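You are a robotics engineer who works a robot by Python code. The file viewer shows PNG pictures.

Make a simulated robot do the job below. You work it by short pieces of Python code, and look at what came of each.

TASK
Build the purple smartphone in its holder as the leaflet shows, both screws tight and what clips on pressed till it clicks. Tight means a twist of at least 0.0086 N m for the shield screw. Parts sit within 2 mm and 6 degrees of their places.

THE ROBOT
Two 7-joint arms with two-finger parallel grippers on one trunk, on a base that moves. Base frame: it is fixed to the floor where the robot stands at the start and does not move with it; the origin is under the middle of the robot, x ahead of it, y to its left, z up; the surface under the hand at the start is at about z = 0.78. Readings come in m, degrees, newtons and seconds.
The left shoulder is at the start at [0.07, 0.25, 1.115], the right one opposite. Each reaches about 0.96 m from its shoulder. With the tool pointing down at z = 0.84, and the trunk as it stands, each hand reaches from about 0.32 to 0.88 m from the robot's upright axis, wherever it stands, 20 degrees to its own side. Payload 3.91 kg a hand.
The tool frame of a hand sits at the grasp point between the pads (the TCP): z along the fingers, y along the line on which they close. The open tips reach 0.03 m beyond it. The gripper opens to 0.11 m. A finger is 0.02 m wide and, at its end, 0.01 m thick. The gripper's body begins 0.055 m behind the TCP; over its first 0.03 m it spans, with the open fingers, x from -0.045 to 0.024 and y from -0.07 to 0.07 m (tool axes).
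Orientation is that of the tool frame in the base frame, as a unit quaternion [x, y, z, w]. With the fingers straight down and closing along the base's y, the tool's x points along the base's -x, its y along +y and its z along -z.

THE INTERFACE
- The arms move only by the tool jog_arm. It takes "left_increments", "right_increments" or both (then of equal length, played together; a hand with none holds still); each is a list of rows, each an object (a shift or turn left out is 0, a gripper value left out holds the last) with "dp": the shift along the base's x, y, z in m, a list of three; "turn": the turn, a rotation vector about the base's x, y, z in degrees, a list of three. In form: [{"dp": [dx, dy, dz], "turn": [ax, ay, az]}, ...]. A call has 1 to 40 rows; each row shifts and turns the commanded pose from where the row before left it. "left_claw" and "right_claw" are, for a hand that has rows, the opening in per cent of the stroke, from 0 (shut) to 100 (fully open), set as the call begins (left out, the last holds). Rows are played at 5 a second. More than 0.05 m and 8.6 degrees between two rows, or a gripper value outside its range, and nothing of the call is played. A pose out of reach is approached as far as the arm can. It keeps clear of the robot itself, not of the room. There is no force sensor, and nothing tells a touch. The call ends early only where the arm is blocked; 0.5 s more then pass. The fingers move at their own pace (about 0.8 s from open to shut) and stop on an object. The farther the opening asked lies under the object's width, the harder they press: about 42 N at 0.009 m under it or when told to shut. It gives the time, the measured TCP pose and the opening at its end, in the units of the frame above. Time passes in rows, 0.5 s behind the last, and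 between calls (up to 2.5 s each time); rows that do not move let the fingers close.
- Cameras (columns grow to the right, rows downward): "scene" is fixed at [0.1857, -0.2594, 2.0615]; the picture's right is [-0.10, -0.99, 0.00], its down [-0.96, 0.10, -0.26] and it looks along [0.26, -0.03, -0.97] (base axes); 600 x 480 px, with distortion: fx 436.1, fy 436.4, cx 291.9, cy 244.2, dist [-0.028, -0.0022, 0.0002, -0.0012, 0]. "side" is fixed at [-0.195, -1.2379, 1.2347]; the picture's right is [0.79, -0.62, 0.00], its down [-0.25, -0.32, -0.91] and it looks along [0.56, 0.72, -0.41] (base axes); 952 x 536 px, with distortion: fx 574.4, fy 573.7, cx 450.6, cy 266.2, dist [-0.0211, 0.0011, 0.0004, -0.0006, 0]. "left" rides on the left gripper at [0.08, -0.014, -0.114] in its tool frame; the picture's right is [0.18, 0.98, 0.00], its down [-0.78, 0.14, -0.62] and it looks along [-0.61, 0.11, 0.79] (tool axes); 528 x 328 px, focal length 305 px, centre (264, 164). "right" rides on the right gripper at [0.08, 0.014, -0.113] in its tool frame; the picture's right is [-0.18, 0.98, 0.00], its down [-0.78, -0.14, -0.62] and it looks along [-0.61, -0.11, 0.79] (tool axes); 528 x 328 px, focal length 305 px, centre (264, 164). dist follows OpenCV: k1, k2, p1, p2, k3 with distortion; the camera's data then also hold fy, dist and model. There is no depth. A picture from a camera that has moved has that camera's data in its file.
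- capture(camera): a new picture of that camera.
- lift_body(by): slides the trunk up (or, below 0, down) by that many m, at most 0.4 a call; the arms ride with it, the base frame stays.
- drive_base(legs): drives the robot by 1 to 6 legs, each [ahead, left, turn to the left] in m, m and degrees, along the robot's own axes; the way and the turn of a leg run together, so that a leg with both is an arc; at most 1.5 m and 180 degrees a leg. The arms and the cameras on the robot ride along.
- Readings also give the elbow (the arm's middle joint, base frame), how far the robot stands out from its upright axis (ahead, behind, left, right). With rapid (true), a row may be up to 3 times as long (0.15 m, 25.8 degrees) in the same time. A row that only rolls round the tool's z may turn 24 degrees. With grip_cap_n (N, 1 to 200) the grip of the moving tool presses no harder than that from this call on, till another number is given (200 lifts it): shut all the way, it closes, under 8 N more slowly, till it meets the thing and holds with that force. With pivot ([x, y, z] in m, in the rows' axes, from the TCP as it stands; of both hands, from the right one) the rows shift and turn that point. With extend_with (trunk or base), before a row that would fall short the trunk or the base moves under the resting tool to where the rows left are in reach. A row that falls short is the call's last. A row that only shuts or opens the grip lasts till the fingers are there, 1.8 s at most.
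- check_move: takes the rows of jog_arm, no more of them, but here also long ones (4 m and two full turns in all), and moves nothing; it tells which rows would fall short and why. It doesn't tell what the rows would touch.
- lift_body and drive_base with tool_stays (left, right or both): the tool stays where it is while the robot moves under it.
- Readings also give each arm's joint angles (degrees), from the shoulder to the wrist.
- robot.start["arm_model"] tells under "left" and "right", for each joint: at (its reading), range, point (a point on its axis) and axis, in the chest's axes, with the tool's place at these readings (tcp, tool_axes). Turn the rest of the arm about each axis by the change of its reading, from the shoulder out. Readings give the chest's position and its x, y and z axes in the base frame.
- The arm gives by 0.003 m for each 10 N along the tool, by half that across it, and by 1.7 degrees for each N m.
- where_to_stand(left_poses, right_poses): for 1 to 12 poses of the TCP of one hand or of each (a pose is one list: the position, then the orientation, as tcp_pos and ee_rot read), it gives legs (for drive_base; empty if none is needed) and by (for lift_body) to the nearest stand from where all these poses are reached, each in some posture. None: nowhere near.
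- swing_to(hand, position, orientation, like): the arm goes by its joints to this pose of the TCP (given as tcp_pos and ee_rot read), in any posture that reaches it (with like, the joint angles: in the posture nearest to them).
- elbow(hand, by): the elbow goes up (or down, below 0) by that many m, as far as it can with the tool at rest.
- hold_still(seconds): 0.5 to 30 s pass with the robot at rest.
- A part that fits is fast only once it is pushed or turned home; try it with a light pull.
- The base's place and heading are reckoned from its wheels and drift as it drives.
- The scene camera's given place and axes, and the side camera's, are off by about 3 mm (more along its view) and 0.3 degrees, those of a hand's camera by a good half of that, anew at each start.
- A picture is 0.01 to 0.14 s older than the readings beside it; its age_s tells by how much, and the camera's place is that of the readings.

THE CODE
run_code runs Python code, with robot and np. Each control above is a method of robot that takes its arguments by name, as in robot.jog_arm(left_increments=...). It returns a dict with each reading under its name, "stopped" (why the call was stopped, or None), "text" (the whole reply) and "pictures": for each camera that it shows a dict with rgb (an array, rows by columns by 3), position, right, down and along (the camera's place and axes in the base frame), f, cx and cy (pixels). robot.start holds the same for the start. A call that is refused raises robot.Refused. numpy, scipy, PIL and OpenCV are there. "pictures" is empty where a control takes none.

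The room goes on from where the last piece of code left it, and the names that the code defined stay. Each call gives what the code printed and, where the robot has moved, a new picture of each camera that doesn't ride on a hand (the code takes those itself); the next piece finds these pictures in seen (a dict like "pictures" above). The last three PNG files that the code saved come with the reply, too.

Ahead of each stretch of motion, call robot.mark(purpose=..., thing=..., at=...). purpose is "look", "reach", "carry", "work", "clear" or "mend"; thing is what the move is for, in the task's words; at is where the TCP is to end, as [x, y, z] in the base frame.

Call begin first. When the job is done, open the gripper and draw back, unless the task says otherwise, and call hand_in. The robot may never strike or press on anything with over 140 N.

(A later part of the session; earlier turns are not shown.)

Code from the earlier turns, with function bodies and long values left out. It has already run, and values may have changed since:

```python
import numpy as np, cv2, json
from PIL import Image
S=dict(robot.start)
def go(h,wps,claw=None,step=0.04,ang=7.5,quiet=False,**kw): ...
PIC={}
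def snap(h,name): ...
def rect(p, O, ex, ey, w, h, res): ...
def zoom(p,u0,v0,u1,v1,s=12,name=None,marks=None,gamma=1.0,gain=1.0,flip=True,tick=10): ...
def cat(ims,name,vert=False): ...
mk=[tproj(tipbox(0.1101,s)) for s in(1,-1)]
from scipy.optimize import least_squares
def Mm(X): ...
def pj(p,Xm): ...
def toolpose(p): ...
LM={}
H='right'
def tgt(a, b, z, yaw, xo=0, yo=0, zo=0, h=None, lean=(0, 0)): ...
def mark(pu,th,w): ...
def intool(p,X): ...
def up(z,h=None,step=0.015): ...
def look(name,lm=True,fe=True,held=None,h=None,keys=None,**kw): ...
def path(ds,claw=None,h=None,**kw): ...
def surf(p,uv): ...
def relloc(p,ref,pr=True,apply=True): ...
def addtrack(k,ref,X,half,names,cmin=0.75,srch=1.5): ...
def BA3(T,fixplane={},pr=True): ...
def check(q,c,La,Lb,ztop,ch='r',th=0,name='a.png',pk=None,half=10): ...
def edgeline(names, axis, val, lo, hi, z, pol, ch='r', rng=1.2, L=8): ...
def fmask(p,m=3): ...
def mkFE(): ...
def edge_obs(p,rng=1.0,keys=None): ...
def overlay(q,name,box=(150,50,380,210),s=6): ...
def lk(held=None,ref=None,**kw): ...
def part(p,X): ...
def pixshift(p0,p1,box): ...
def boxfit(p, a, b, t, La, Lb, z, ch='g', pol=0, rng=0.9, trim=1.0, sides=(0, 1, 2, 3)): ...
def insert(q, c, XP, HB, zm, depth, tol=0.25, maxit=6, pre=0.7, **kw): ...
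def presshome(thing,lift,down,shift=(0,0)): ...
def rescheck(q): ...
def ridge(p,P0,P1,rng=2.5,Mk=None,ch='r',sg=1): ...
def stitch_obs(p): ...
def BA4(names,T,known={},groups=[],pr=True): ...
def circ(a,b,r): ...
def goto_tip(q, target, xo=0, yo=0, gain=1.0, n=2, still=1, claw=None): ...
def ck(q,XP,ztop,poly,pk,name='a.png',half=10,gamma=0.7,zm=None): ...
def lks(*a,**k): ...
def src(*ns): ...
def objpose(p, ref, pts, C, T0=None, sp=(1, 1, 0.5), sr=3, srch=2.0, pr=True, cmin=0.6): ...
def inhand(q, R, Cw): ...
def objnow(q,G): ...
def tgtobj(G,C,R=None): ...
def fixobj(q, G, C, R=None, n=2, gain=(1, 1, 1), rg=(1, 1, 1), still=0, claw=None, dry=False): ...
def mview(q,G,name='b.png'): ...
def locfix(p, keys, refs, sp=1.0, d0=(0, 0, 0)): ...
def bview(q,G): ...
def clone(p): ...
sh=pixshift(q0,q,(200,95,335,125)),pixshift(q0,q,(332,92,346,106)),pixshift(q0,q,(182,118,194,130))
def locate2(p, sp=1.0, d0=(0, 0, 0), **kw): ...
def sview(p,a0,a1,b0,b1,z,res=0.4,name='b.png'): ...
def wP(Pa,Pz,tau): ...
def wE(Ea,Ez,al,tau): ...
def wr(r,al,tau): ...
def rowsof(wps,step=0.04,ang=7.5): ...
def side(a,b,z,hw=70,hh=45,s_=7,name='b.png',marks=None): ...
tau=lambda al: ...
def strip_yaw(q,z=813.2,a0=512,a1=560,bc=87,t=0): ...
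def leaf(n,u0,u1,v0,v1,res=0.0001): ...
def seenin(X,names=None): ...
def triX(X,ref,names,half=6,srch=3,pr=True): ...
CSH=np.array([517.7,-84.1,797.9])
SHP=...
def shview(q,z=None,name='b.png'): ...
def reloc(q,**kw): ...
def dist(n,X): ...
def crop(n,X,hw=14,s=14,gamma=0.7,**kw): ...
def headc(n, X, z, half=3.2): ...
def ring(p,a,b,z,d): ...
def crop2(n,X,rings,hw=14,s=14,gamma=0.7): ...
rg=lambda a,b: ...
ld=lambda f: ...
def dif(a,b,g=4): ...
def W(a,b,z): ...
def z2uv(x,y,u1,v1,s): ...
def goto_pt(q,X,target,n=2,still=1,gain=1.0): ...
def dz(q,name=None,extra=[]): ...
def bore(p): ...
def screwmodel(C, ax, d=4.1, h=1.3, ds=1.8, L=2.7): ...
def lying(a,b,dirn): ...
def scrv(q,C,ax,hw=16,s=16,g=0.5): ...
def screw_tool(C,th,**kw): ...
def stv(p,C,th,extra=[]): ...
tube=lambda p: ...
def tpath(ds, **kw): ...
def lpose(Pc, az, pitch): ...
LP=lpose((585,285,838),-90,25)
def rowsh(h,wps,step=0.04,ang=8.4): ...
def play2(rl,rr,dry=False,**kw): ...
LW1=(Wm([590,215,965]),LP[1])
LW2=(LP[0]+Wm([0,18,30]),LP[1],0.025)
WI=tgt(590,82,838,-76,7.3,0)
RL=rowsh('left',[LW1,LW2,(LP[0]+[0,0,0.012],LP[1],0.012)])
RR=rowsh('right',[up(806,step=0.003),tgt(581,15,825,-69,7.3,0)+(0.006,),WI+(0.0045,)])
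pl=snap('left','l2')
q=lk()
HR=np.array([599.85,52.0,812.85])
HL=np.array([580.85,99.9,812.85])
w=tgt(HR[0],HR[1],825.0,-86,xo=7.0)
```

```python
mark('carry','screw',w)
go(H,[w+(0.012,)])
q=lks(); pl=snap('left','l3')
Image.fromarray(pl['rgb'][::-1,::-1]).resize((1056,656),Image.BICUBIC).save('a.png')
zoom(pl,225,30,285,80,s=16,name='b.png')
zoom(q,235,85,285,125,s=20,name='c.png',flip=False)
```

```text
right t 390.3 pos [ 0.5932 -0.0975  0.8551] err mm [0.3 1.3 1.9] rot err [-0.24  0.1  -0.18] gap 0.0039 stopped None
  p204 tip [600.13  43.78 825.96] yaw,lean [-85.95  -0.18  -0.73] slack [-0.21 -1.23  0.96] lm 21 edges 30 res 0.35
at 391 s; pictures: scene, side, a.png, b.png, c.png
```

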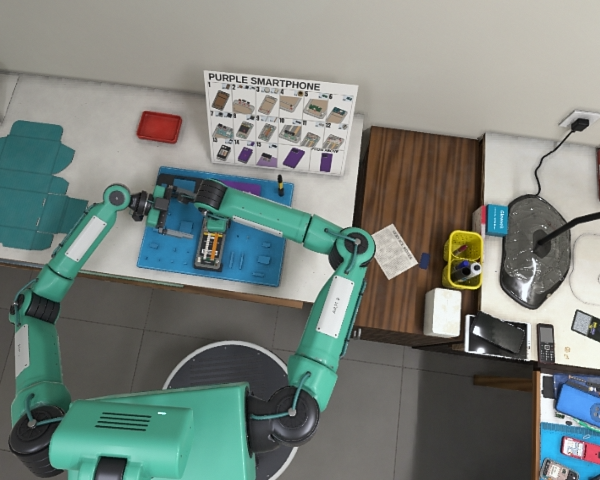

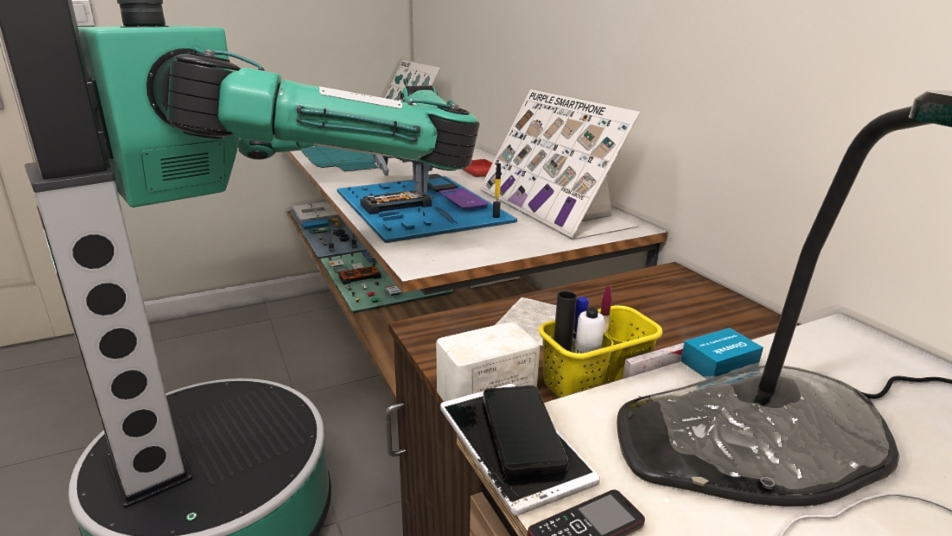

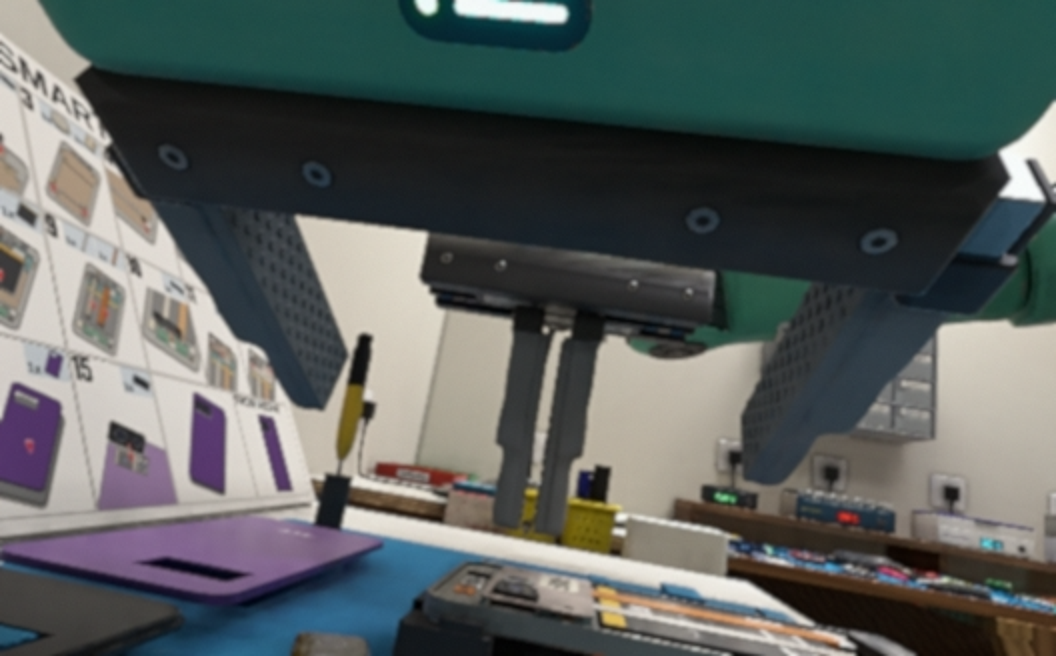

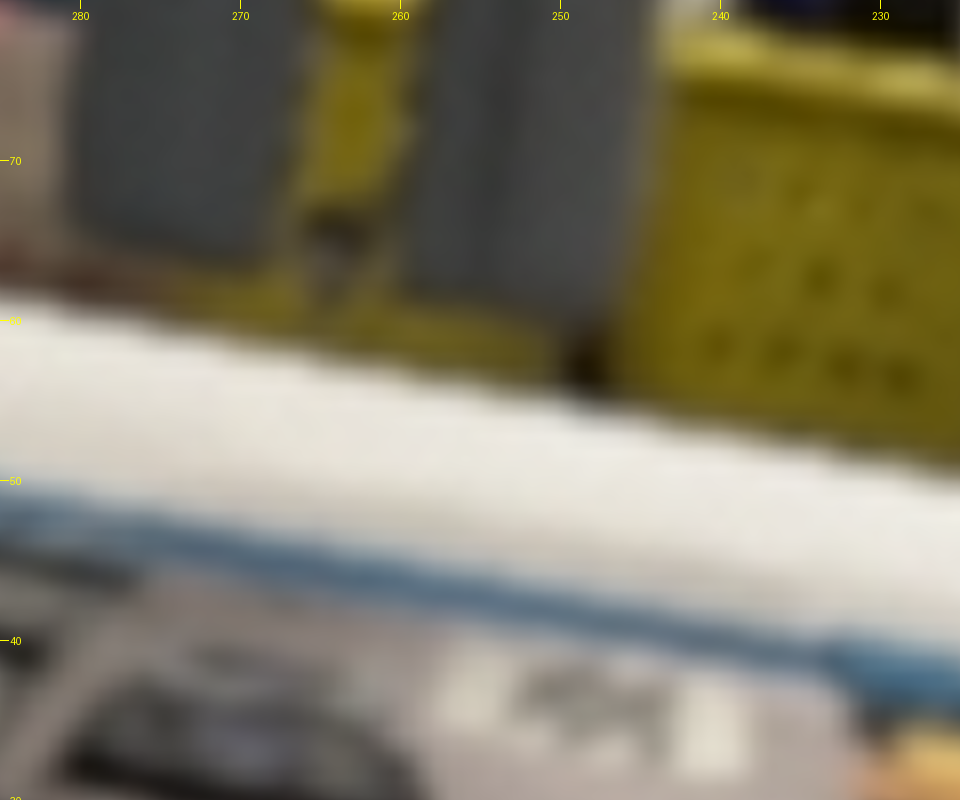

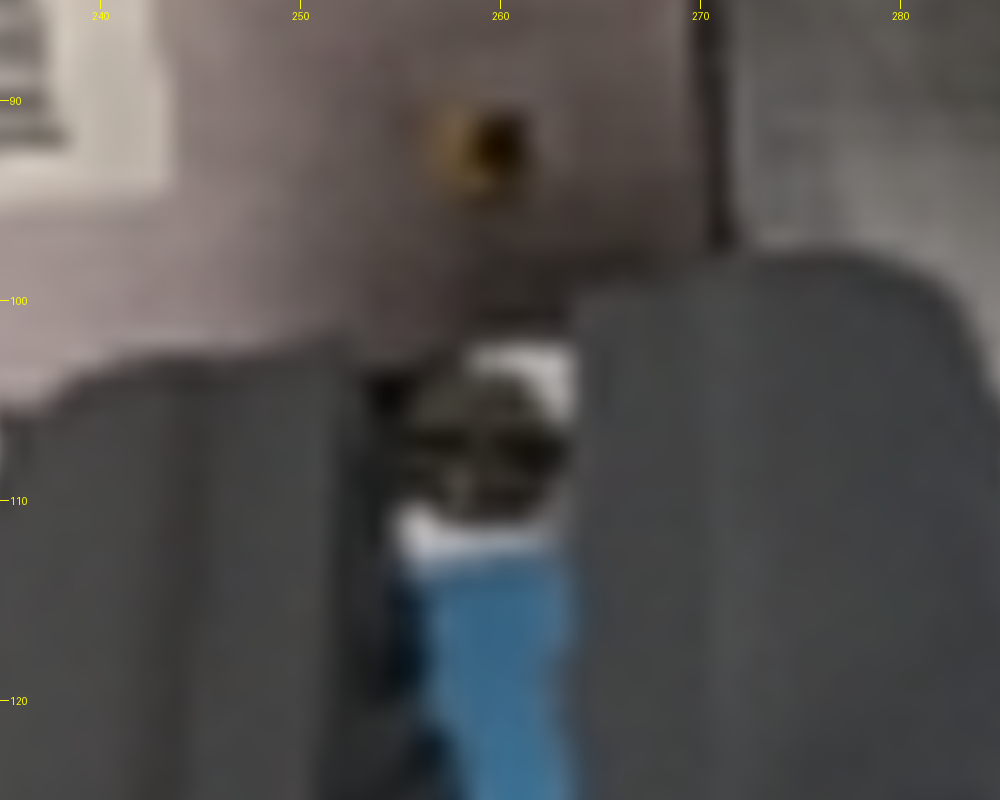

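```python
d=goto_tip(q,[HR[0],HR[1],820.0],xo=7.0,n=2); print(d)
q=lks(); pl=snap('left','l4')
zoom(pl,245,35,285,70,s=24,name='b.png')
zoom(q,235,85,285,125,s=20,name='c.png',flip=False)
```

```text
[ 0.2184  1.2347 -5.877 ]
  p205 tip [600.76  45.09 820.33] yaw,lean [-85.94  -0.2   -0.91] slack [ 0.2  -1.17  1.21] lm 21 edges 29 res 0.28
at 392 s; pictures: scene, side, b.png, c.png
```

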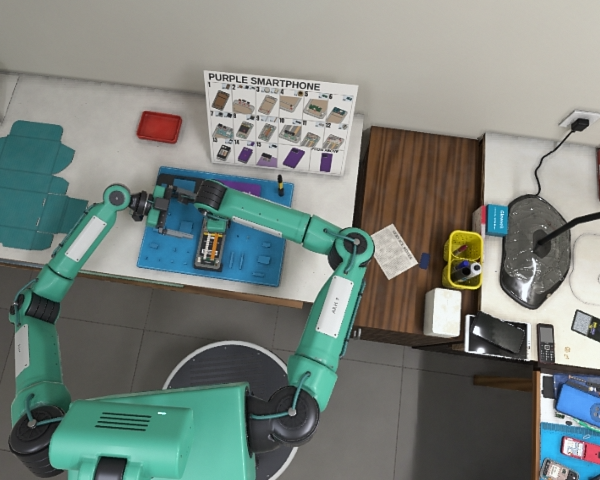

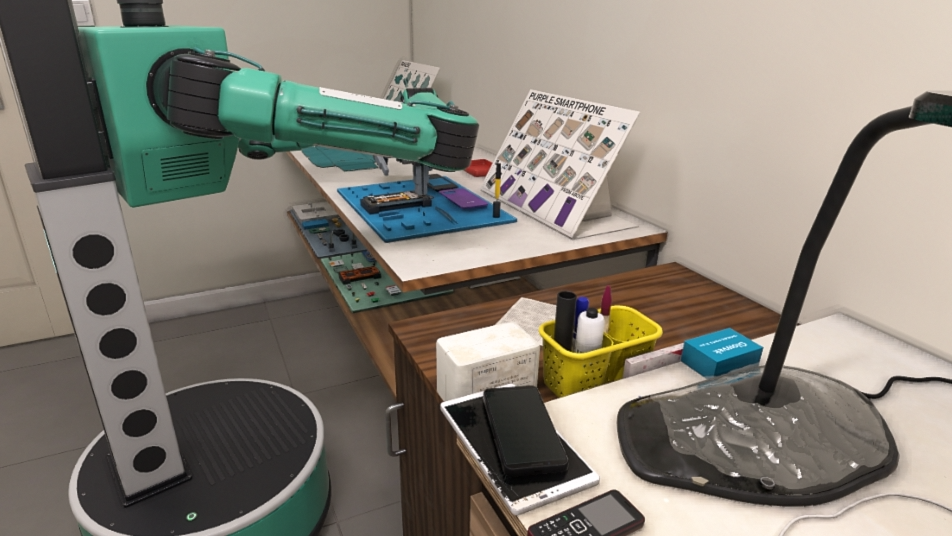

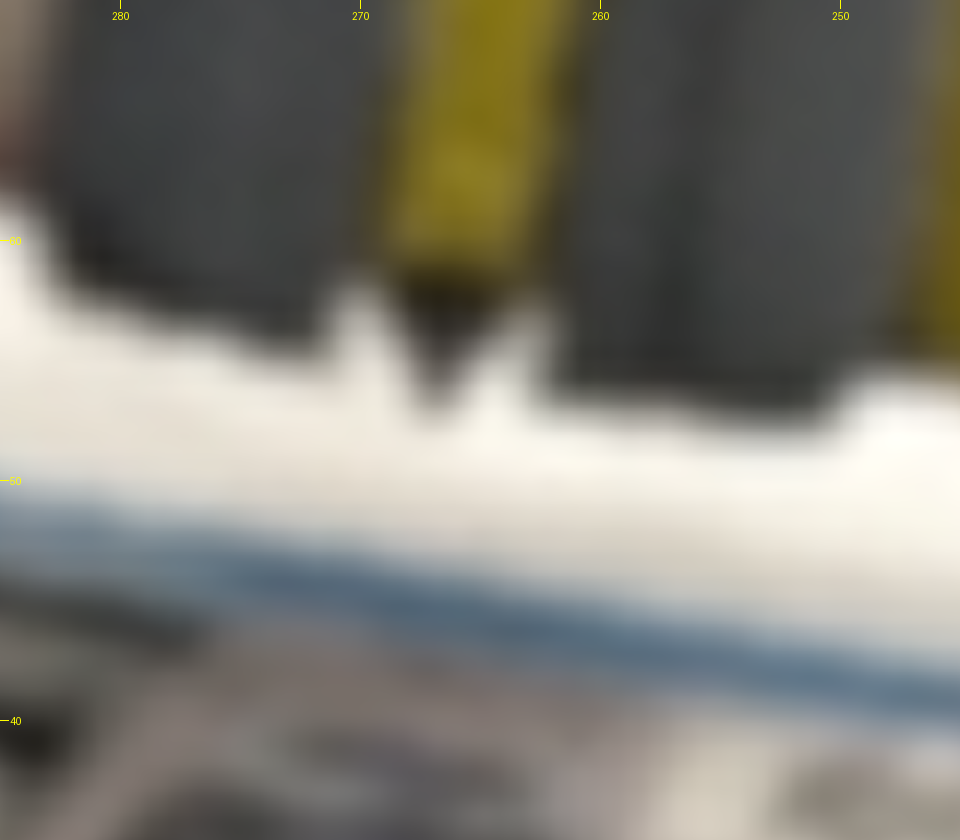

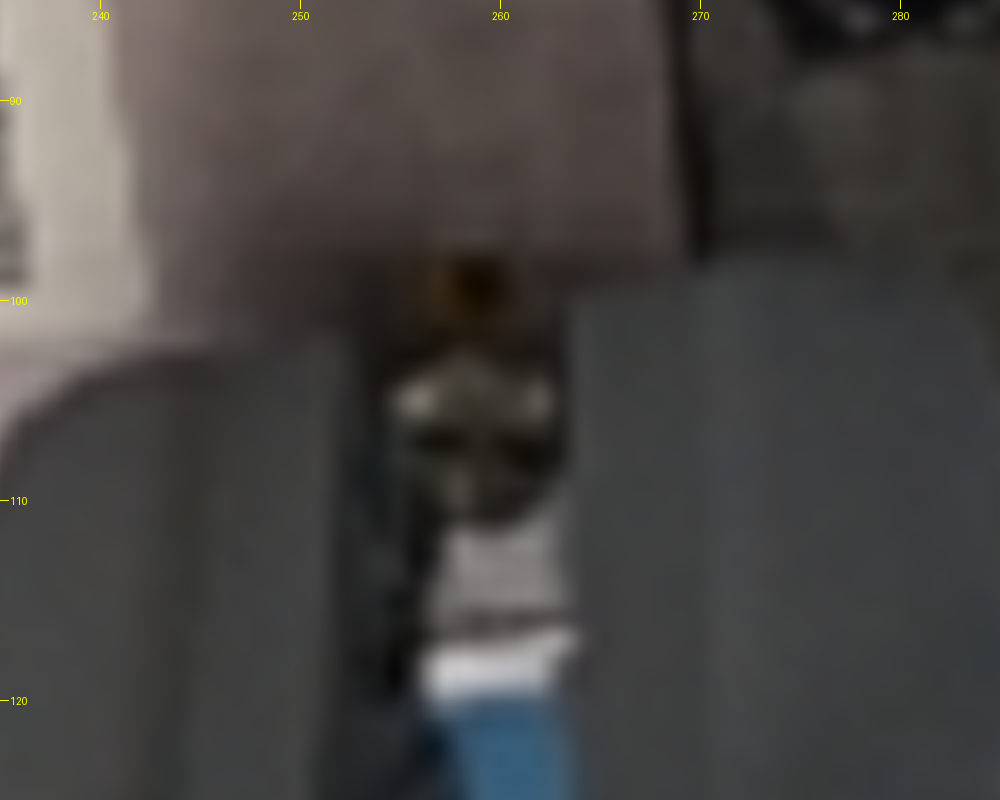

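```python
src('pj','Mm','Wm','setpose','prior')
def lin(x): return (np.array(x,float)/255)**2.2
ims=[snap('left','tmp')['rgb'].astype(float) for i in range(6)]
print([np.abs(ims[0]-i).mean().round(2) for i in ims])
L4=np.mean(ims,0)
np.set_printoptions(linewidth=200)
print('u',list(range(258,276)))
for v in range(63,48,-1): print(v,L4[v,258:276].mean(1).round().astype(int))
x,R=toolpose(q)
for X in ([7.6,0,28],[10,0,30],[10,2,30],[10,-2,30],[10,12,30],[10,-12,30],[7.6,0,27]):
    print(X,pj(pl,part(q,X)).round(2))
print(Mm(pl['position']))
```

```text
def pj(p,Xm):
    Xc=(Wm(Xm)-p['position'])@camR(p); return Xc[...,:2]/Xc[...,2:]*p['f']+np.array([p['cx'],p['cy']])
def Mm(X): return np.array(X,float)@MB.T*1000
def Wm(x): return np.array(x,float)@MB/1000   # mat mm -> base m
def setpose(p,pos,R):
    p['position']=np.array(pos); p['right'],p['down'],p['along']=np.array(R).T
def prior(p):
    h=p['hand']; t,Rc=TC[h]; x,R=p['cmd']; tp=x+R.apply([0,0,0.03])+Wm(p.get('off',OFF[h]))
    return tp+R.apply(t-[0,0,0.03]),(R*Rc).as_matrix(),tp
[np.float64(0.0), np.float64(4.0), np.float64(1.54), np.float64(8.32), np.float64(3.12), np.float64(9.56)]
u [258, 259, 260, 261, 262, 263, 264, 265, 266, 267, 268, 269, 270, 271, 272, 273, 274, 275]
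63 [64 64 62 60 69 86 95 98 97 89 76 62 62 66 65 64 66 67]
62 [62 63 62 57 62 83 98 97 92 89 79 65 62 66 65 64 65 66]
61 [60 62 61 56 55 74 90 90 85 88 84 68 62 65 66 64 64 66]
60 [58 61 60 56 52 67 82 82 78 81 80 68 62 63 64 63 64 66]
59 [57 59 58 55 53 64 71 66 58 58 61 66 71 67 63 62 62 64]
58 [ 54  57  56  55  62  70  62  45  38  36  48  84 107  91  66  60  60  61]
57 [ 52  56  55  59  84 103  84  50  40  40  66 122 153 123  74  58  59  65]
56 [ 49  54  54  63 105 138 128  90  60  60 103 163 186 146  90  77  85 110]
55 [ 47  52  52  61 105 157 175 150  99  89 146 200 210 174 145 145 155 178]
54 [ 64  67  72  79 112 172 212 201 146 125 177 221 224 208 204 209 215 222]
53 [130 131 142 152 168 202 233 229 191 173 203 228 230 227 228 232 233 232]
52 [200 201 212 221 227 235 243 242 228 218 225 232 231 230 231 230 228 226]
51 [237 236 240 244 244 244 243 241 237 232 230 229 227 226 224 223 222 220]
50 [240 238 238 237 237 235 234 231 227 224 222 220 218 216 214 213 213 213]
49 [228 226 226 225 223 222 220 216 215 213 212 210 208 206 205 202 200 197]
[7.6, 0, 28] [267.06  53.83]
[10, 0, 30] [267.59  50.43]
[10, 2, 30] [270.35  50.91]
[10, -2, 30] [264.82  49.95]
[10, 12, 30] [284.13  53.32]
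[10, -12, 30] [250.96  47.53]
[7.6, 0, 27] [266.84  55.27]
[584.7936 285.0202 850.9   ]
at 392 s; pictures: none, as the robot has not moved
```

```python
from scipy.ndimage import gaussian_filter
from scipy.spatial import ConvexHull
SS=8; U0,U1,V0,V1=254,280,46,66
Ug,Vg=np.meshgrid(U0+(np.arange((U1-U0)*SS)+0.5)/SS,V0+(np.arange((V1-V0)*SS)+0.5)/SS)
def sdpoly(P):
    h=ConvexHull(P); d=np.max(h.equations[:,0,None,None]*Ug+h.equations[:,1,None,None]*Vg+h.equations[:,2,None,None],0)
    return np.clip(0.5-d*SS/1.5,0,1)
xq,Rq=toolpose(q)
def t2l(X): return pj(pl,Mm(xq+Rq.apply(np.atleast_2d(X)/1000)))
def render(x,th,hd=4.3,hh=1.4,L=2.7):
    du,dv,gap,zs,ys,e0,e1,cw,cy_,cf,cs,cs2,sg,am,gm,wy=x
    im=np.where(Vg>0,1,1)*1.0
    a=np.clip(0.5+(Vg-(e0+e1*(Ug-267)))*SS/1.5,0,1); im=a*cy_+(1-a)*(cw+wy*(Vg-53)-0.5*(Ug-267))
    ax=np.array([-np.cos(np.radians(th)),0,np.sin(np.radians(th))]); C=np.array([7.6,ys,zs])
    r=screwmodel(C,ax,hd,hh,1.8,L); r0=screwmodel(C,ax,hd,hh,1.8,0)
    m=sdpoly(t2l(np.r_[r[2],r0[2]])+[du,dv]); im=im*(1-m)+m*cs2
    m=sdpoly(t2l(np.r_[r[0],r[1]])+[du,dv]); im=im*(1-m)+m*cs
    for s in (1,-1):
        P=np.array([[xx,s*yy,zz] for xx in (-9.5,9.5) for yy in (gap/2,13) for zz in (10,30)])
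        m=sdpoly(t2l(P)+[du,dv]); im=im*(1-m)+m*cf
    im=(np.clip(im,1,300)/255)**gm
    im=gaussian_filter(im,abs(sg)*SS,mode='nearest'); im=im.reshape(V1-V0,SS,U1-U0,SS).mean((1,3))
    im=im**(1/gm)*255
    return im+am*(im-gaussian_filter(im,1.3,mode='nearest'))
obs=L4[V0:V1,U0:U1]@[0.3,0.59,0.11]
sl=(slice(4,17),slice(4,22))
outs=[]
for hd,hh in ((4.3,1.4),(3.9,1.1)):
  for th in (40,55,65,75,85,95,110):
    x0=np.array([0,3.3,5.0,28,0,58,0.15,230,100,58,50,60,0.9,0.5,2.0,2.])
    o=least_squares(lambda x:(render(x,th,hd,hh)-obs)[sl].ravel(),x0,diff_step=None,x_scale=[1,1,1,1,1,1,.1,20,20,20,20,20,.3,.3,.5,2],jac='2-point',max_nfev=40)
    print(hd,th,np.sqrt(np.mean(o.fun**2)).round(2),o.x.round(2)); outs.append((th,o.x,hd,hh))
ims_=[Image.fromarray(np.clip(a_,0,255).astype('u1')[::-1,::-1]).resize((26*10,20*10),Image.BICUBIC).convert('RGB') for a_ in [obs]+[render(x,th,hd,hh) for th,x,hd,hh in outs[1:6:2]]]
cat(ims_,'a.png')
```

```text
4.3 40 7.04 [   -0.01     3.4      5.41    27.95    -0.04    57.26     0.1    230.82    95.1     63.02    57.6  -3155.46     0.97     0.95     3.12     0.54]
4.3 55 6.19 [ -0.02   3.45   5.4   27.87  -0.05  57.4    0.08 232.5   95.29  62.2   51.42 109.73   0.91   0.68   3.02   0.55]
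4.3 65 6.4 [ -0.05   3.64   5.58  27.91  -0.04  57.69   0.1  232.68  95.29  61.88  49.35 129.47   0.94   0.68   2.28   0.45]
4.3 75 7.18 [ -0.09   3.86   5.79  27.96  -0.04  58.02   0.11 233.05  95.46  61.38  45.29 128.26   1.     0.68   1.53   0.41]
4.3 85 8.18 [ -0.12   4.02   5.93  28.01  -0.03  58.32   0.11 233.87  95.61  60.89  37.23 121.49   1.09   0.75   1.02   0.66]
4.3 95 8.95 [  -0.11    3.92    5.81   27.94   -0.02   58.52    0.11  236.41   96.98   59.99 -732.43   96.17    1.17    0.75    1.2     1.26]
4.3 110 8.34 [ -0.12   4.01   5.93  28.04  -0.03  58.31   0.11 234.3   95.26  60.8   35.12 123.08   1.09   0.74   1.06   0.77]
3.9 40 7.0 [    0.01     3.49     5.44    28.13    -0.08    57.06     0.1    231.23    92.87    62.88    47.15 -2185.35     1.02     0.94     2.72     0.47]
3.9 55 6.51 [ -0.06   3.76   5.64  28.06  -0.06  57.45   0.12 231.85  94.5   62.04  46.86 116.99   1.01   0.76   1.86   0.36]
3.9 65 6.73 [ -0.08   3.92   5.78  28.08  -0.06  57.71   0.12 232.25  94.57  61.71  43.72 127.23   1.03   0.73   1.39   0.3 ]
3.9 75 7.37 [ -0.11   4.08   5.89  28.09  -0.05  58.01   0.12 233.02  95.26  61.43  38.26 124.62   1.08   0.76   0.91   0.56]
3.9 85 8.08 [ -0.13   4.17   5.96  28.15  -0.04  58.21   0.13 233.83  94.94  61.16  28.42 120.92   1.16   0.86   0.68   0.89]
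3.9 95 8.48 [   -0.12     4.06     5.79    27.99    -0.03    58.24     0.12   235.65    97.58    61.06 -2555.46    93.24     1.26     1.05     0.9      1.71]
3.9 110 8.33 [  -0.1     3.92    5.74   28.1    -0.03   58.07    0.12  236.37   95.43   60.15 -319.1   113.95    1.14    0.69    1.23    1.33]
at 392 s; pictures: a.png
```

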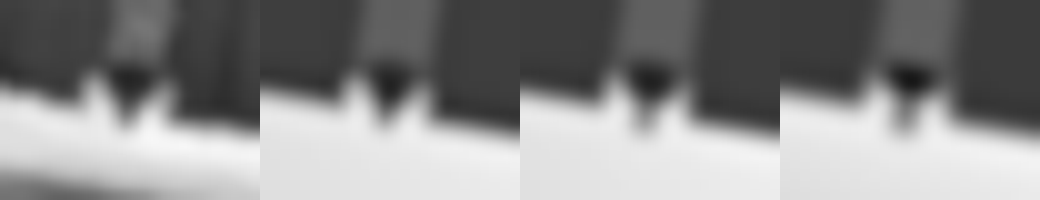

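```python
for n in ('p204','p205'):
    p=PIC[n]; print(n,pj(p,HR).round(2),pj(p,HR-[0,0,0.6]).round(2),intool(p,HR).round(2))
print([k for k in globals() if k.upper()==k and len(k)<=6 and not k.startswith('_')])
print({k:np.round(v[0] if isinstance(v,(tuple,list)) else v['X'],2) if True else 0 for k,v in LM.items() if k.startswith('shb')} if isinstance(next(iter(LM.values())),(tuple,list,dict)) else None)
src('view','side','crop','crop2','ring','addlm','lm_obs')
```

```text
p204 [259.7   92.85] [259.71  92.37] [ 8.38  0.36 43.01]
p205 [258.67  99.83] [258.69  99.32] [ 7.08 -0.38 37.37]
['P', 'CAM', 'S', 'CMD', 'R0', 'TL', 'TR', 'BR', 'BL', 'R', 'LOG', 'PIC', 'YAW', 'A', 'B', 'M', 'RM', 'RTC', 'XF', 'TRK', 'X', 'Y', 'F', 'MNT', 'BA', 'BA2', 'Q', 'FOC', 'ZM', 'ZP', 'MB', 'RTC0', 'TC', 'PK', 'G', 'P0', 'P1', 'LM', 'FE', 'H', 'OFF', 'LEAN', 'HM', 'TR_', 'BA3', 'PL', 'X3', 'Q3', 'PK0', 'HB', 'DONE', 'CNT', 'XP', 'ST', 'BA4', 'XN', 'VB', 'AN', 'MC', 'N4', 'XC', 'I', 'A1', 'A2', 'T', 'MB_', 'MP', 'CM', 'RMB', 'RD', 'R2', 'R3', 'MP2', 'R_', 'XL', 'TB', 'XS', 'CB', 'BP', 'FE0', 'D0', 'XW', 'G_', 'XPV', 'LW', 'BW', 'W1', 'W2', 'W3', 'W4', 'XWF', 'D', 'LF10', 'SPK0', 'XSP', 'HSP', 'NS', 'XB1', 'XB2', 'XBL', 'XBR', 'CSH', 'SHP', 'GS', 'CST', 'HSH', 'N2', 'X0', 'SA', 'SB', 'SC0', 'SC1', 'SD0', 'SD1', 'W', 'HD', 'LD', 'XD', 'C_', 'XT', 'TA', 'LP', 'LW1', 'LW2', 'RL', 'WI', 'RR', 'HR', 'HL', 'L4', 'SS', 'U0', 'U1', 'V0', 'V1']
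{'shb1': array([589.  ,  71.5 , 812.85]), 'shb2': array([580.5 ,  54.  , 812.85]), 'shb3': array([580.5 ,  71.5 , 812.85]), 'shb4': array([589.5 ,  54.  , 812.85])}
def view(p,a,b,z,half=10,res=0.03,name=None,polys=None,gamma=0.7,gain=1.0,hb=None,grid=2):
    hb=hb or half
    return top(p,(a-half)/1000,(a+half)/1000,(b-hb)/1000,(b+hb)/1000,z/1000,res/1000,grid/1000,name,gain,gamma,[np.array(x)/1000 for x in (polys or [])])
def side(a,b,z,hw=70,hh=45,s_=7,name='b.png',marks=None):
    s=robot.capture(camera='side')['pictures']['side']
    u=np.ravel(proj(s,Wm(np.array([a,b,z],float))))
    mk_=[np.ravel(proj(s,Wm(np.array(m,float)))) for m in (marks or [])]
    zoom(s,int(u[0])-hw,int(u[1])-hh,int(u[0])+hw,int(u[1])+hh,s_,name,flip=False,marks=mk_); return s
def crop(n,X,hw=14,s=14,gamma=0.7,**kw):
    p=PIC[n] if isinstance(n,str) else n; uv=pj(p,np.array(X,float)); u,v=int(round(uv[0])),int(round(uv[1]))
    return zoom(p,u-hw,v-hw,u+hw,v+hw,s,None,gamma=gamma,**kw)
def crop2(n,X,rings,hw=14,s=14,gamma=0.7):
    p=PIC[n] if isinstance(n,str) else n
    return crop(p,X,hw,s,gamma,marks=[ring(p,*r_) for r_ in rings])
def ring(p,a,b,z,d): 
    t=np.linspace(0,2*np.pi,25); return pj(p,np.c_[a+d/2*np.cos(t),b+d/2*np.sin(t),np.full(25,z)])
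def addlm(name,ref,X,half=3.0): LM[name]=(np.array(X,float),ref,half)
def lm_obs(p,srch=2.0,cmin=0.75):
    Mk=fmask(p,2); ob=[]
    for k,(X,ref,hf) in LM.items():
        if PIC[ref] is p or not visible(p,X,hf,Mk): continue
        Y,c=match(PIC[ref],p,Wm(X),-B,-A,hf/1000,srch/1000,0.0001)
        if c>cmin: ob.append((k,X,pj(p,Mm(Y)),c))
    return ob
at 392 s; pictures: none, as the robot has not moved
```

```python
print(SHP if np.size(SHP)<60 else np.shape(SHP)); print(CSH)
def rect(a0,a1,b0,b1,z): return np.array([[a0,b0,z],[a1,b0,z],[a1,b1,z],[a0,b1,z]],float)
sh=np.array([0,3.5])
mk=[pj(pl,rect(580.5,589.2,54,71.5,812.85))+sh,pj(pl,rect(590.75,603.25,89.65,102.15,814.45))+sh,pj(pl,rect(592.85,602.35,75.35,84.85,814.35))+sh,pj(pl,rect(573.35,606.35,48.6,103.6,812.85))+sh,ring(pl,*HR,2.2)+sh,ring(pl,*HL,2.2)+sh]
zoom(L4.astype('u1'),220,12,300,66,s=13,name='a.png',marks=mk)
zoom(L4.astype('u1'),220,12,300,66,s=13,name='b.png')
cat([crop2(n,HR,[(*HR,2.2)],hw=10,s=20) for n in ('p204','p205')]+[crop2('p203',HL,[(*HL,2.2)],hw=10,s=20)],'c.png')
```

```text
Traceback (most recent call last):
  File "code291", line 1, in <module>
    print(SHP if np.size(SHP)<60 else np.shape(SHP)); print(CSH)
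                 ~~~~~~~^^^^^
ValueError: setting an array element with a sequence. The requested array has an inhomogeneous shape after 2 dimensions. The detected shape was (11, 2) + inhomogeneous part.
at 392 s; pictures: none, as the robot has not moved
```

```python
print(SHP); print(CSH)
def rect(a0,a1,b0,b1,z): return np.array([[a0,b0,z],[a1,b0,z],[a1,b1,z],[a0,b1,z]],float)
sh=np.array([0,3.5])
mk=[pj(pl,rect(580.5,589.2,54,71.5,812.85))+sh,pj(pl,rect(590.75,603.25,89.65,102.15,814.45))+sh,pj(pl,rect(592.85,602.35,75.35,84.85,814.35))+sh,pj(pl,rect(573.35,606.35,45.6,106.6,812.85))+sh,ring(pl,*HR,2.2)+sh,ring(pl,*HL,2.2)+sh]
zoom(L4.astype('u1'),220,12,300,66,s=13,name='a.png',marks=mk)
zoom(L4.astype('u1'),220,12,300,66,s=13,name='b.png')
cat([crop2(n,HR,[(*HR,2.2)],hw=10,s=20) for n in ('p204','p205')]+[crop2('p203',HL,[(*HL,2.2)],hw=10,s=20)],'c.png')
```

```text
[((527.56, -108.13, 797.9), 2.5), ((508.73, -60.21, 797.9), 2.5), ((517, -88.5, 797.9), 3.0), ((508, -88, 797.9), 3.0), ((517.5, -106.5, 797.9), 3.0), ((508, -106.5, 797.9), 3.0), ((517.8, -57.6, 797.9), 2.0), ((519, -73, 797.9), 3.0), ((531.5, -73, 797.9), 2.2), ((531.6, -57.4, 797.9), 2.0), ((531, -85.5, 797.9), 2.0)]
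[517.7 -84.1 797.9]
at 392 s; pictures: a.png, b.png, c.png
```

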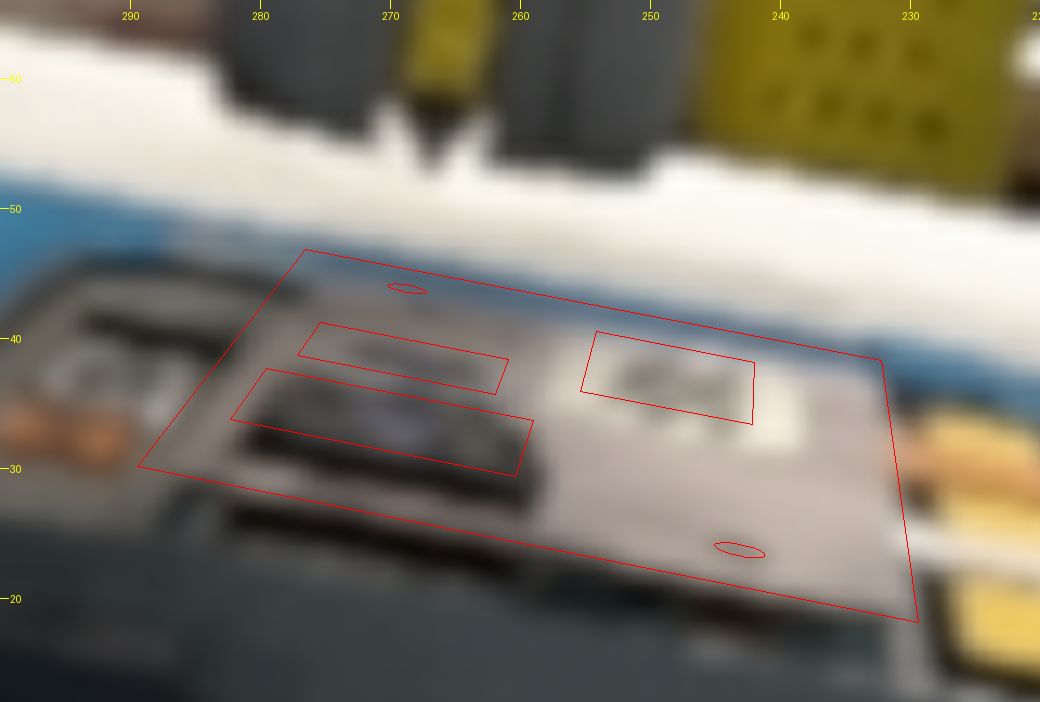

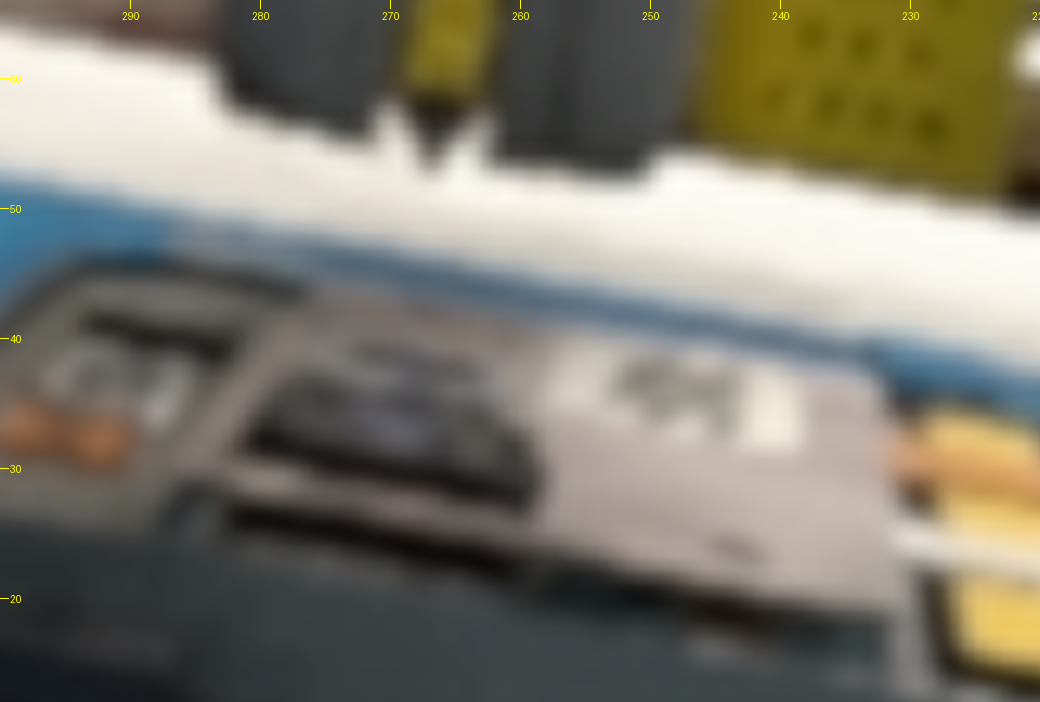

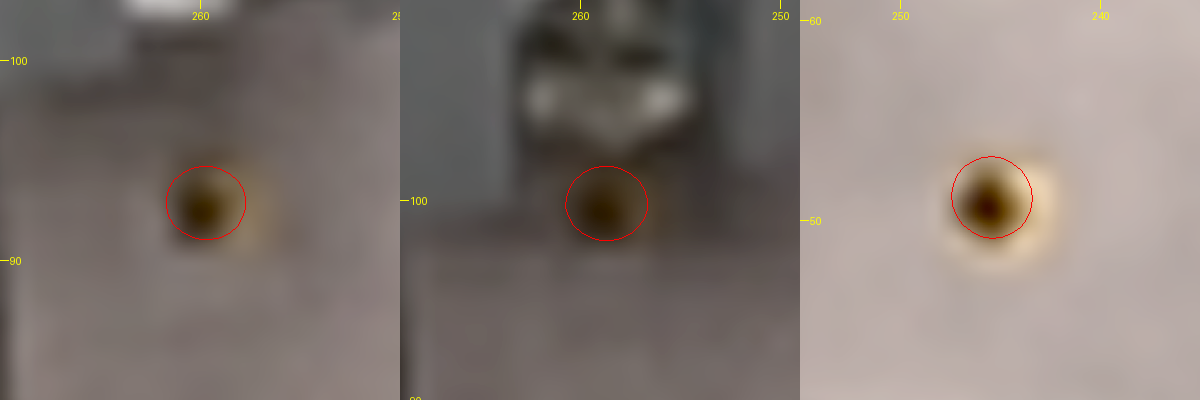

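```python
def look2(name=None,X=HR):
    global q,pl,LI
    q=lks(); ims=[snap('left','tmp') for i in range(4)]; pl=ims[0]; LI=np.mean([i['rgb'].astype(float) for i in ims],0); PIC['l_'+q['name']]=dict(pl,rgb=LI.astype('u1'))
    print('  hole in tool',intool(q,X).round(2),'gap',S['right_finger_gap'])
    u,v=(pj(pl,X)+sh).round().astype(int)
    a_=zoom(LI.astype('u1'),u-14,v-8,u+14,v+20,s=18,gamma=0.7,marks=[ring(pl,*X,2.2)+sh])
    b_=zoom(q,245,93,273,121,s=18,flip=False,gamma=0.6,marks=[ring(q,*X,2.2)])
    cat([a_,b_],name or 'a.png')
d=goto_tip(q,[HR[0],HR[1],815.2],xo=6.5,n=2); print(d)
look2()
```

```text
[-0.4504  0.4317 -5.0272]
Traceback (most recent call last):
  File "code28", line 12, in locate
    lo=lm_obs(p) if lm else []; eo=edge_obs(p,rng,keys) if fe else []
       ~~~~~~^^^
  File "code23", line 16, in lm_obs
    Y,c=match(PIC[ref],p,Wm(X),-B,-A,hf/1000,srch/1000,0.0001)
        ~~~~~^^^^^^^^^^^^^^^^^^^^^^^^^^^^^^^^^^^^^^^^^^^^^^^^^
  File "code14", line 17, in match
    a=patch(p0,X,ex,ey,half,res).astype('f4'); n=int(round(srch/res)); b=patch(p1,X,ex,ey,half+n*res,res).astype('f4')
      ~~~~~^^^^^^^^^^^^^^^^^^^^^
  File "code14", line 15, in patch
    return rect(p,np.array(X)-ex*half-ey*half,ex,ey,2*half+res*1.5,2*half+res*1.5,res)
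TypeError: rect() takes 5 positional arguments but 7 were given
at 393 s; pictures: scene, side
```

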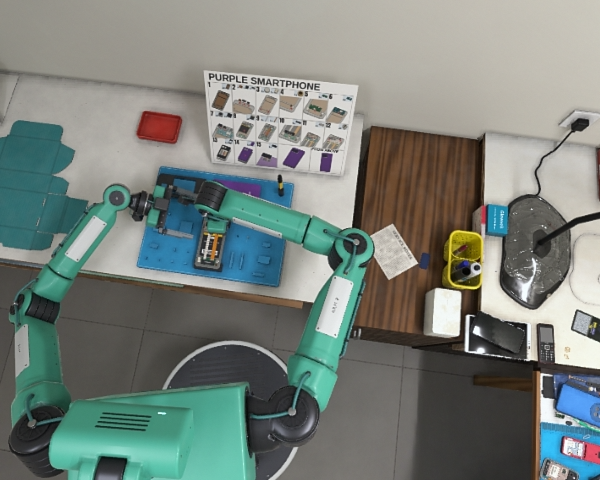

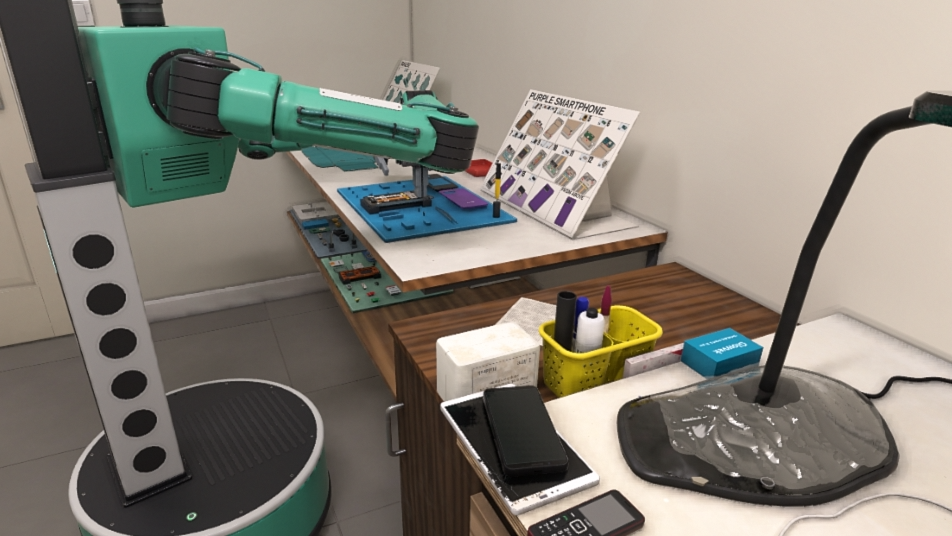

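```python
import linecache,re
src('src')
hits={}
for i in range(1,300):
    L_=linecache.getlines('code%d'%i)
    for j,l in enumerate(L_):
        m=re.match(r'def (\w+)\(',l)
        if m: hits.setdefault(m.group(1),[]).append((i,j))
for n in ('rect','lin','render','sh','mk','obs','sl','outs','t2l','sdpoly','th','hd','hh','look2','ims','d','w'): print(n,hits.get(n))
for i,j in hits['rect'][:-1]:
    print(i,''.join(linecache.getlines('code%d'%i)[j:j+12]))
```

```text
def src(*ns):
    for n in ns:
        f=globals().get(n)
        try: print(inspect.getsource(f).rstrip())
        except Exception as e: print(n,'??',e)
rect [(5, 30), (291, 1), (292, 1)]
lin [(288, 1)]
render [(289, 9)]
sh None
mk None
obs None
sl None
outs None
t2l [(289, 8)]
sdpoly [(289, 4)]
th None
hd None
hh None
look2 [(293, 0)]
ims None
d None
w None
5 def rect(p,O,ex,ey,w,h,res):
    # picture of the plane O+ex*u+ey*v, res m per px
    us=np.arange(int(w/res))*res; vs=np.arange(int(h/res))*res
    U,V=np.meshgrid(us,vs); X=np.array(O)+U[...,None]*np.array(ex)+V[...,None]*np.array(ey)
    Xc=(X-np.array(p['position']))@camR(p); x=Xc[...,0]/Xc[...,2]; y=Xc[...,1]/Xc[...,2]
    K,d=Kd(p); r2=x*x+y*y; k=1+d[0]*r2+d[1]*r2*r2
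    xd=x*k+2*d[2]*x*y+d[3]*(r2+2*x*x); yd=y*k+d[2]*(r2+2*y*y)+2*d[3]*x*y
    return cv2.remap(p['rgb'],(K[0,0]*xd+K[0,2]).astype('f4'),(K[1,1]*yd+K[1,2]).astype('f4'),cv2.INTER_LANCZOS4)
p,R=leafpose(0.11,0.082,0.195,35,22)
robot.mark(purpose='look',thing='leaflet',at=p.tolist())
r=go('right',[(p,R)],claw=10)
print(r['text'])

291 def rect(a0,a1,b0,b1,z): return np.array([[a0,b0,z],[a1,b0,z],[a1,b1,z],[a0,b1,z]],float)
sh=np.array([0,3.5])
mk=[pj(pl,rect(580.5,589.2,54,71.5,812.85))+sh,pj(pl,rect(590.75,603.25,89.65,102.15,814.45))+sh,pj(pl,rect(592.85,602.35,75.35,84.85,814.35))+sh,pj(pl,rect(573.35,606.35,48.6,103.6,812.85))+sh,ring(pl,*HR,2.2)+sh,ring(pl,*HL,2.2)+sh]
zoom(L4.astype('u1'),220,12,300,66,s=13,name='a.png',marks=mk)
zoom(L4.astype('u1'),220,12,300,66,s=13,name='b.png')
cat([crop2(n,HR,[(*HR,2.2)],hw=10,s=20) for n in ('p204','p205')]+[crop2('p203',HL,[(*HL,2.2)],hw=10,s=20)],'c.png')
at 393 s; pictures: none, as the robot has not moved
```

```python
rect3=rect
exec(''.join(linecache.getlines('code5')[30:38]))
print(sorted(hits))
def look2(name=None,X=HR,still=True):
    global q,pl,LI
    q=lks() if still else lk(); ims=[snap('left','tmp') for i in range(4)]; pl=ims[0]; LI=np.mean([i['rgb'].astype(float) for i in ims],0); PIC['l_'+q['name']]=dict(pl,rgb=LI.astype('u1'))
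    print('  hole in tool',intool(q,X).round(2),'gap',S['right_finger_gap'])
    u,v=(pj(pl,X)+sh).round().astype(int)
    a_=zoom(LI.astype('u1'),u-14,v-8,u+14,v+20,s=18,gamma=0.7,marks=[ring(pl,*X,2.2)+sh])
    b_=zoom(q,245,93,273,121,s=18,flip=False,gamma=0.6,marks=[ring(q,*X,2.2)])
    cat([a_,b_],name or 'a.png')
look2(still=False)
```

```text
['BA', 'BA2', 'BA3', 'BA4', 'Kd', 'M', 'Mm', 'RMy', 'Rd', 'Rz', 'W', 'Wm', 'addlm', 'addtrack', 'bore', 'boxfit', 'bview', 'camR', 'cat', 'cen', 'chan', 'check', 'circ', 'ck', 'clone', 'cor', 'corners', 'crop', 'crop2', 'dif', 'dist', 'dz', 'edge', 'edge_obs', 'edgeline', 'fixobj', 'fmask', 'go', 'goto_pt', 'goto_tip', 'gray', 'grip', 'headc', 'heldbox', 'here', 'inhand', 'insert', 'intool', 'leaf', 'leafpose', 'lin', 'lk', 'lks', 'lm_obs', 'lmz', 'locate', 'locate2', 'locfix', 'look', 'look2', 'lpose', 'lying', 'mark', 'masked', 'match', 'meas', 'mkFE', 'mview', 'objnow', 'objpose', 'onz', 'overlay', 'part', 'patch', 'path', 'pct', 'pixshift', 'pj', 'pkpoly', 'play', 'play2', 'presshome', 'prior', 'profs', 'proj', 'px', 'pxr', 'pxraw', 'ray', 'rect', 'rect_edges', 'refine', 'rel', 'relloc', 'reloc', 'render', 'rep', 'rerr', 'resF', 'rescheck', 'ridge', 'ring', 'rot2', 'rows_to', 'rowsh', 'rowsof', 'save', 'screw_tool', 'screwmodel', 'scrv', 'sdpoly', 'seenin', 'setpose', 'shview', 'side', 'snap', 'src', 'stitch_obs', 'strip_yaw', 'stv', 'surf', 'sview', 't2l', 'tgt', 'tgtobj', 'tip', 'tipbox', 'toolpose', 'top', 'tpath', 'tpj', 'tproj', 'tri', 'triX', 'up', 'upd', 'view', 'visible', 'wE', 'wP', 'wr', 'z2uv', 'zoom']
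  p207 tip [599.73  45.02 814.72] yaw,lean [-85.98  -0.38  -0.97] slack [-0.38 -1.67  0.62] lm 21 edges 10 res 0.47
  hole in tool [ 6.99  0.62 31.75] gap 0.0039
at 393 s; pictures: a.png
```

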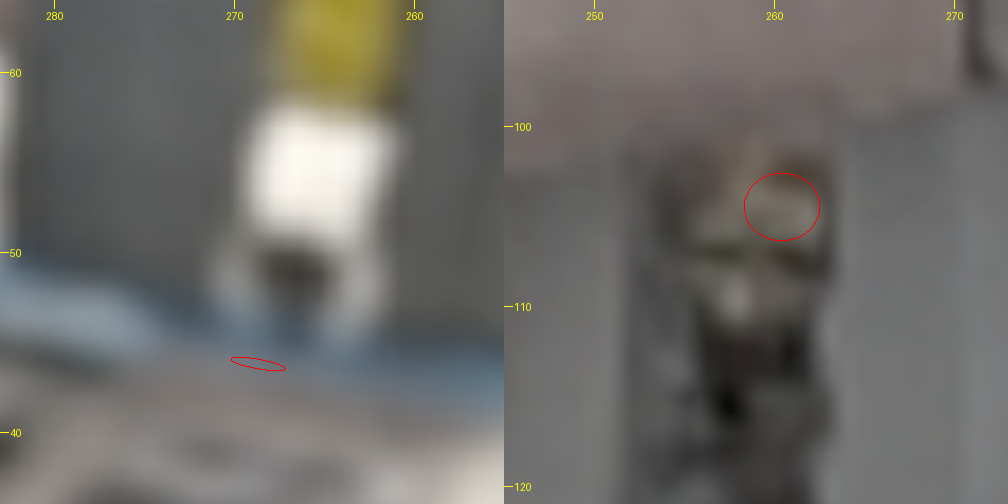

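```python
from scipy.ndimage import map_coordinates
def gy(im): return np.array(im,float)@[0.3,0.59,0.11]
def ledge(G_,P0_,P1_,n,rng=3.0):
    # sub-pixel offset (px along n) of the strongest edge across the segment P0-P1
    t=np.linspace(0,1,15)[:,None]; Pm=P0_+(P1_-P0_)*t; s=np.arange(-rng,rng+0.01,0.1)
    pr=np.array([map_coordinates(G_,[(Pm[:,1]+n[1]*k-0.5),(Pm[:,0]+n[0]*k-0.5)],order=3).mean() for k in s])
    g=np.abs(np.gradient(pr)); g=np.clip(g-0.5*g.max(),0,None); return (g*s).sum()/g.sum(), pr.max()-pr.min()
def lcheck(qq,im):
    G_=gy(im); x_,R_=toolpose(qq); f=lambda X: pj(pl,Mm(x_+R_.apply(np.array(X,float)/1000)))+sh
    out={}
    def e(name,Xa,Xb,dn):
        P0_,P1_=f(Xa),f(Xb); n=f(np.array(Xa)+dn)-P0_; k=np.linalg.norm(n); o,c=ledge(G_,P0_,P1_,n/k); out[name]=(round(o/k,2),int(c))
    for z0,z1 in ((-20,-8),(-8,4),(14,19),(21,25)):
        e('s+%d'%z0,[0,2.7,z0],[0,2.7,z1],[0,1,0]); e('s-%d'%z0,[0,-2.7,z0],[0,-2.7,z1],[0,1,0])
        out['mid%d'%z0]=round((out.pop('s+%d'%z0)[0]+out.pop('s-%d'%z0)[0])/2,2)
    return out
for n,im in (('p204',PIC['l3']['rgb']),('p205',L4),('p207',LI)): print(n,lcheck(PIC[n],im))
def lshift(i0,i1,box,d0):
    u0,u1,v0,v1=box; U,V=np.meshgrid(np.arange(u0,u1),np.arange(v0,v1)); g0=gaussian_filter(gy(i0),1.0); g1=gaussian_filter(gy(i1),1.0)
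    def f(x): return (map_coordinates(g1,[V+x[1],U+x[0]],order=3)*x[2]+x[3]-g0[V,U]).ravel()
    o=least_squares(f,[d0[0],d0[1],1,0],loss='soft_l1',f_scale=5); return o.x[:2]
Image.fromarray(LI.astype('u1')[::-1,::-1]).resize((1056,656),Image.BICUBIC).save('a.png')
for n,im in (('p204',PIC['l3']['rgb']),('p207',LI)):
  for X,hw in (([24,0,-57],22),([10,14,7],7)):
    P0_=pj(pl,part(PIC['p205'],X))+sh; P1_=pj(pl,part(PIC[n],X))+sh; u,v=P0_.round().astype(int)
    print(n,X,(P1_-P0_).round(2),lshift(L4,im,(u-hw,u+hw,v-10,v+10),P1_-P0_).round(2))
```

```text
p204 {'mid-20': np.float64(-0.13), 'mid-8': np.float64(-0.21), 'mid14': np.float64(-0.13), 'mid21': np.float64(-0.2)}
p205 {'mid-20': np.float64(-0.46), 'mid-8': np.float64(-0.82), 'mid14': np.float64(-0.13), 'mid21': np.float64(-0.11)}
p207 {'mid-20': np.float64(-0.2), 'mid-8': np.float64(-0.59), 'mid14': np.float64(-0.11), 'mid21': np.float64(-0.16)}
p204 [24, 0, -57] [-2.15  6.74] [-1.8   6.37]
p204 [10, 14, 7] [-2.46  7.68] [-1.09  0.16]
p207 [24, 0, -57] [ 0.19 -7.59] [-0.22 -7.35]
p207 [10, 14, 7] [ 0.1  -8.15] [ 0.96 -0.02]
at 393 s; pictures: a.png
```

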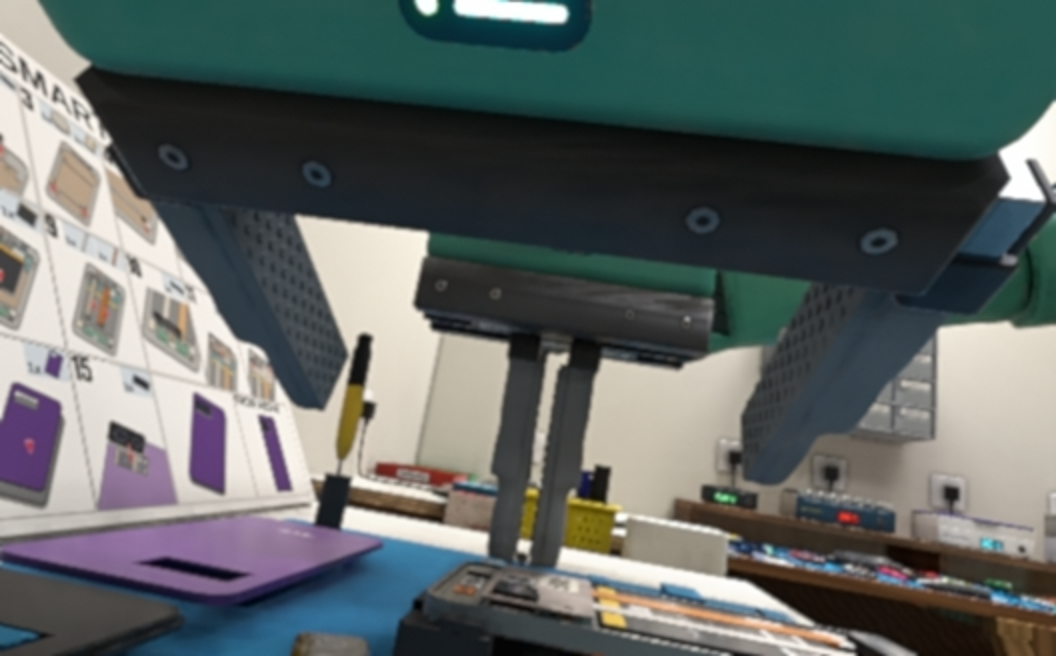

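```python
tpath([(0.5,0.65,0),(0,0,0)])
look2()
print(lcheck(q,LI))
def lrail():
    X=[24,0,-57]; P0_=pj(pl,part(PIC['p205'],X))+sh; P1_=pj(pl,part(q,X))+sh; u,v=P0_.round().astype(int)
    s_=lshift(L4,LI,(u-22,u+22,v-10,v+10),P1_-P0_); e=s_-(P1_-P0_)
    Jm=np.c_[pj(pl,part(q,X)+[1,0,0])+sh-P1_,pj(pl,part(q,X)+[0,0,1])+sh-P1_]
    print('  rail says true-est (a,z)',np.linalg.solve(Jm,e).round(2))
lrail()
```

```text
p208 tip [600.67  48.51 814.73] yaw,lean [-85.96  -0.21  -0.1 ] slack [-0.05  1.28  0.63] lm 0 edges 14 res 0.67
  hole in tool [ 3.54 -0.56 31.87] gap 0.0039
{'mid-20': np.float64(-0.78), 'mid-8': np.float64(-0.94), 'mid14': np.float64(-0.22), 'mid21': np.float64(-0.26)}
  rail says true-est (a,z) [ 0.05 -0.41]
at 394 s; pictures: scene, side, a.png
```

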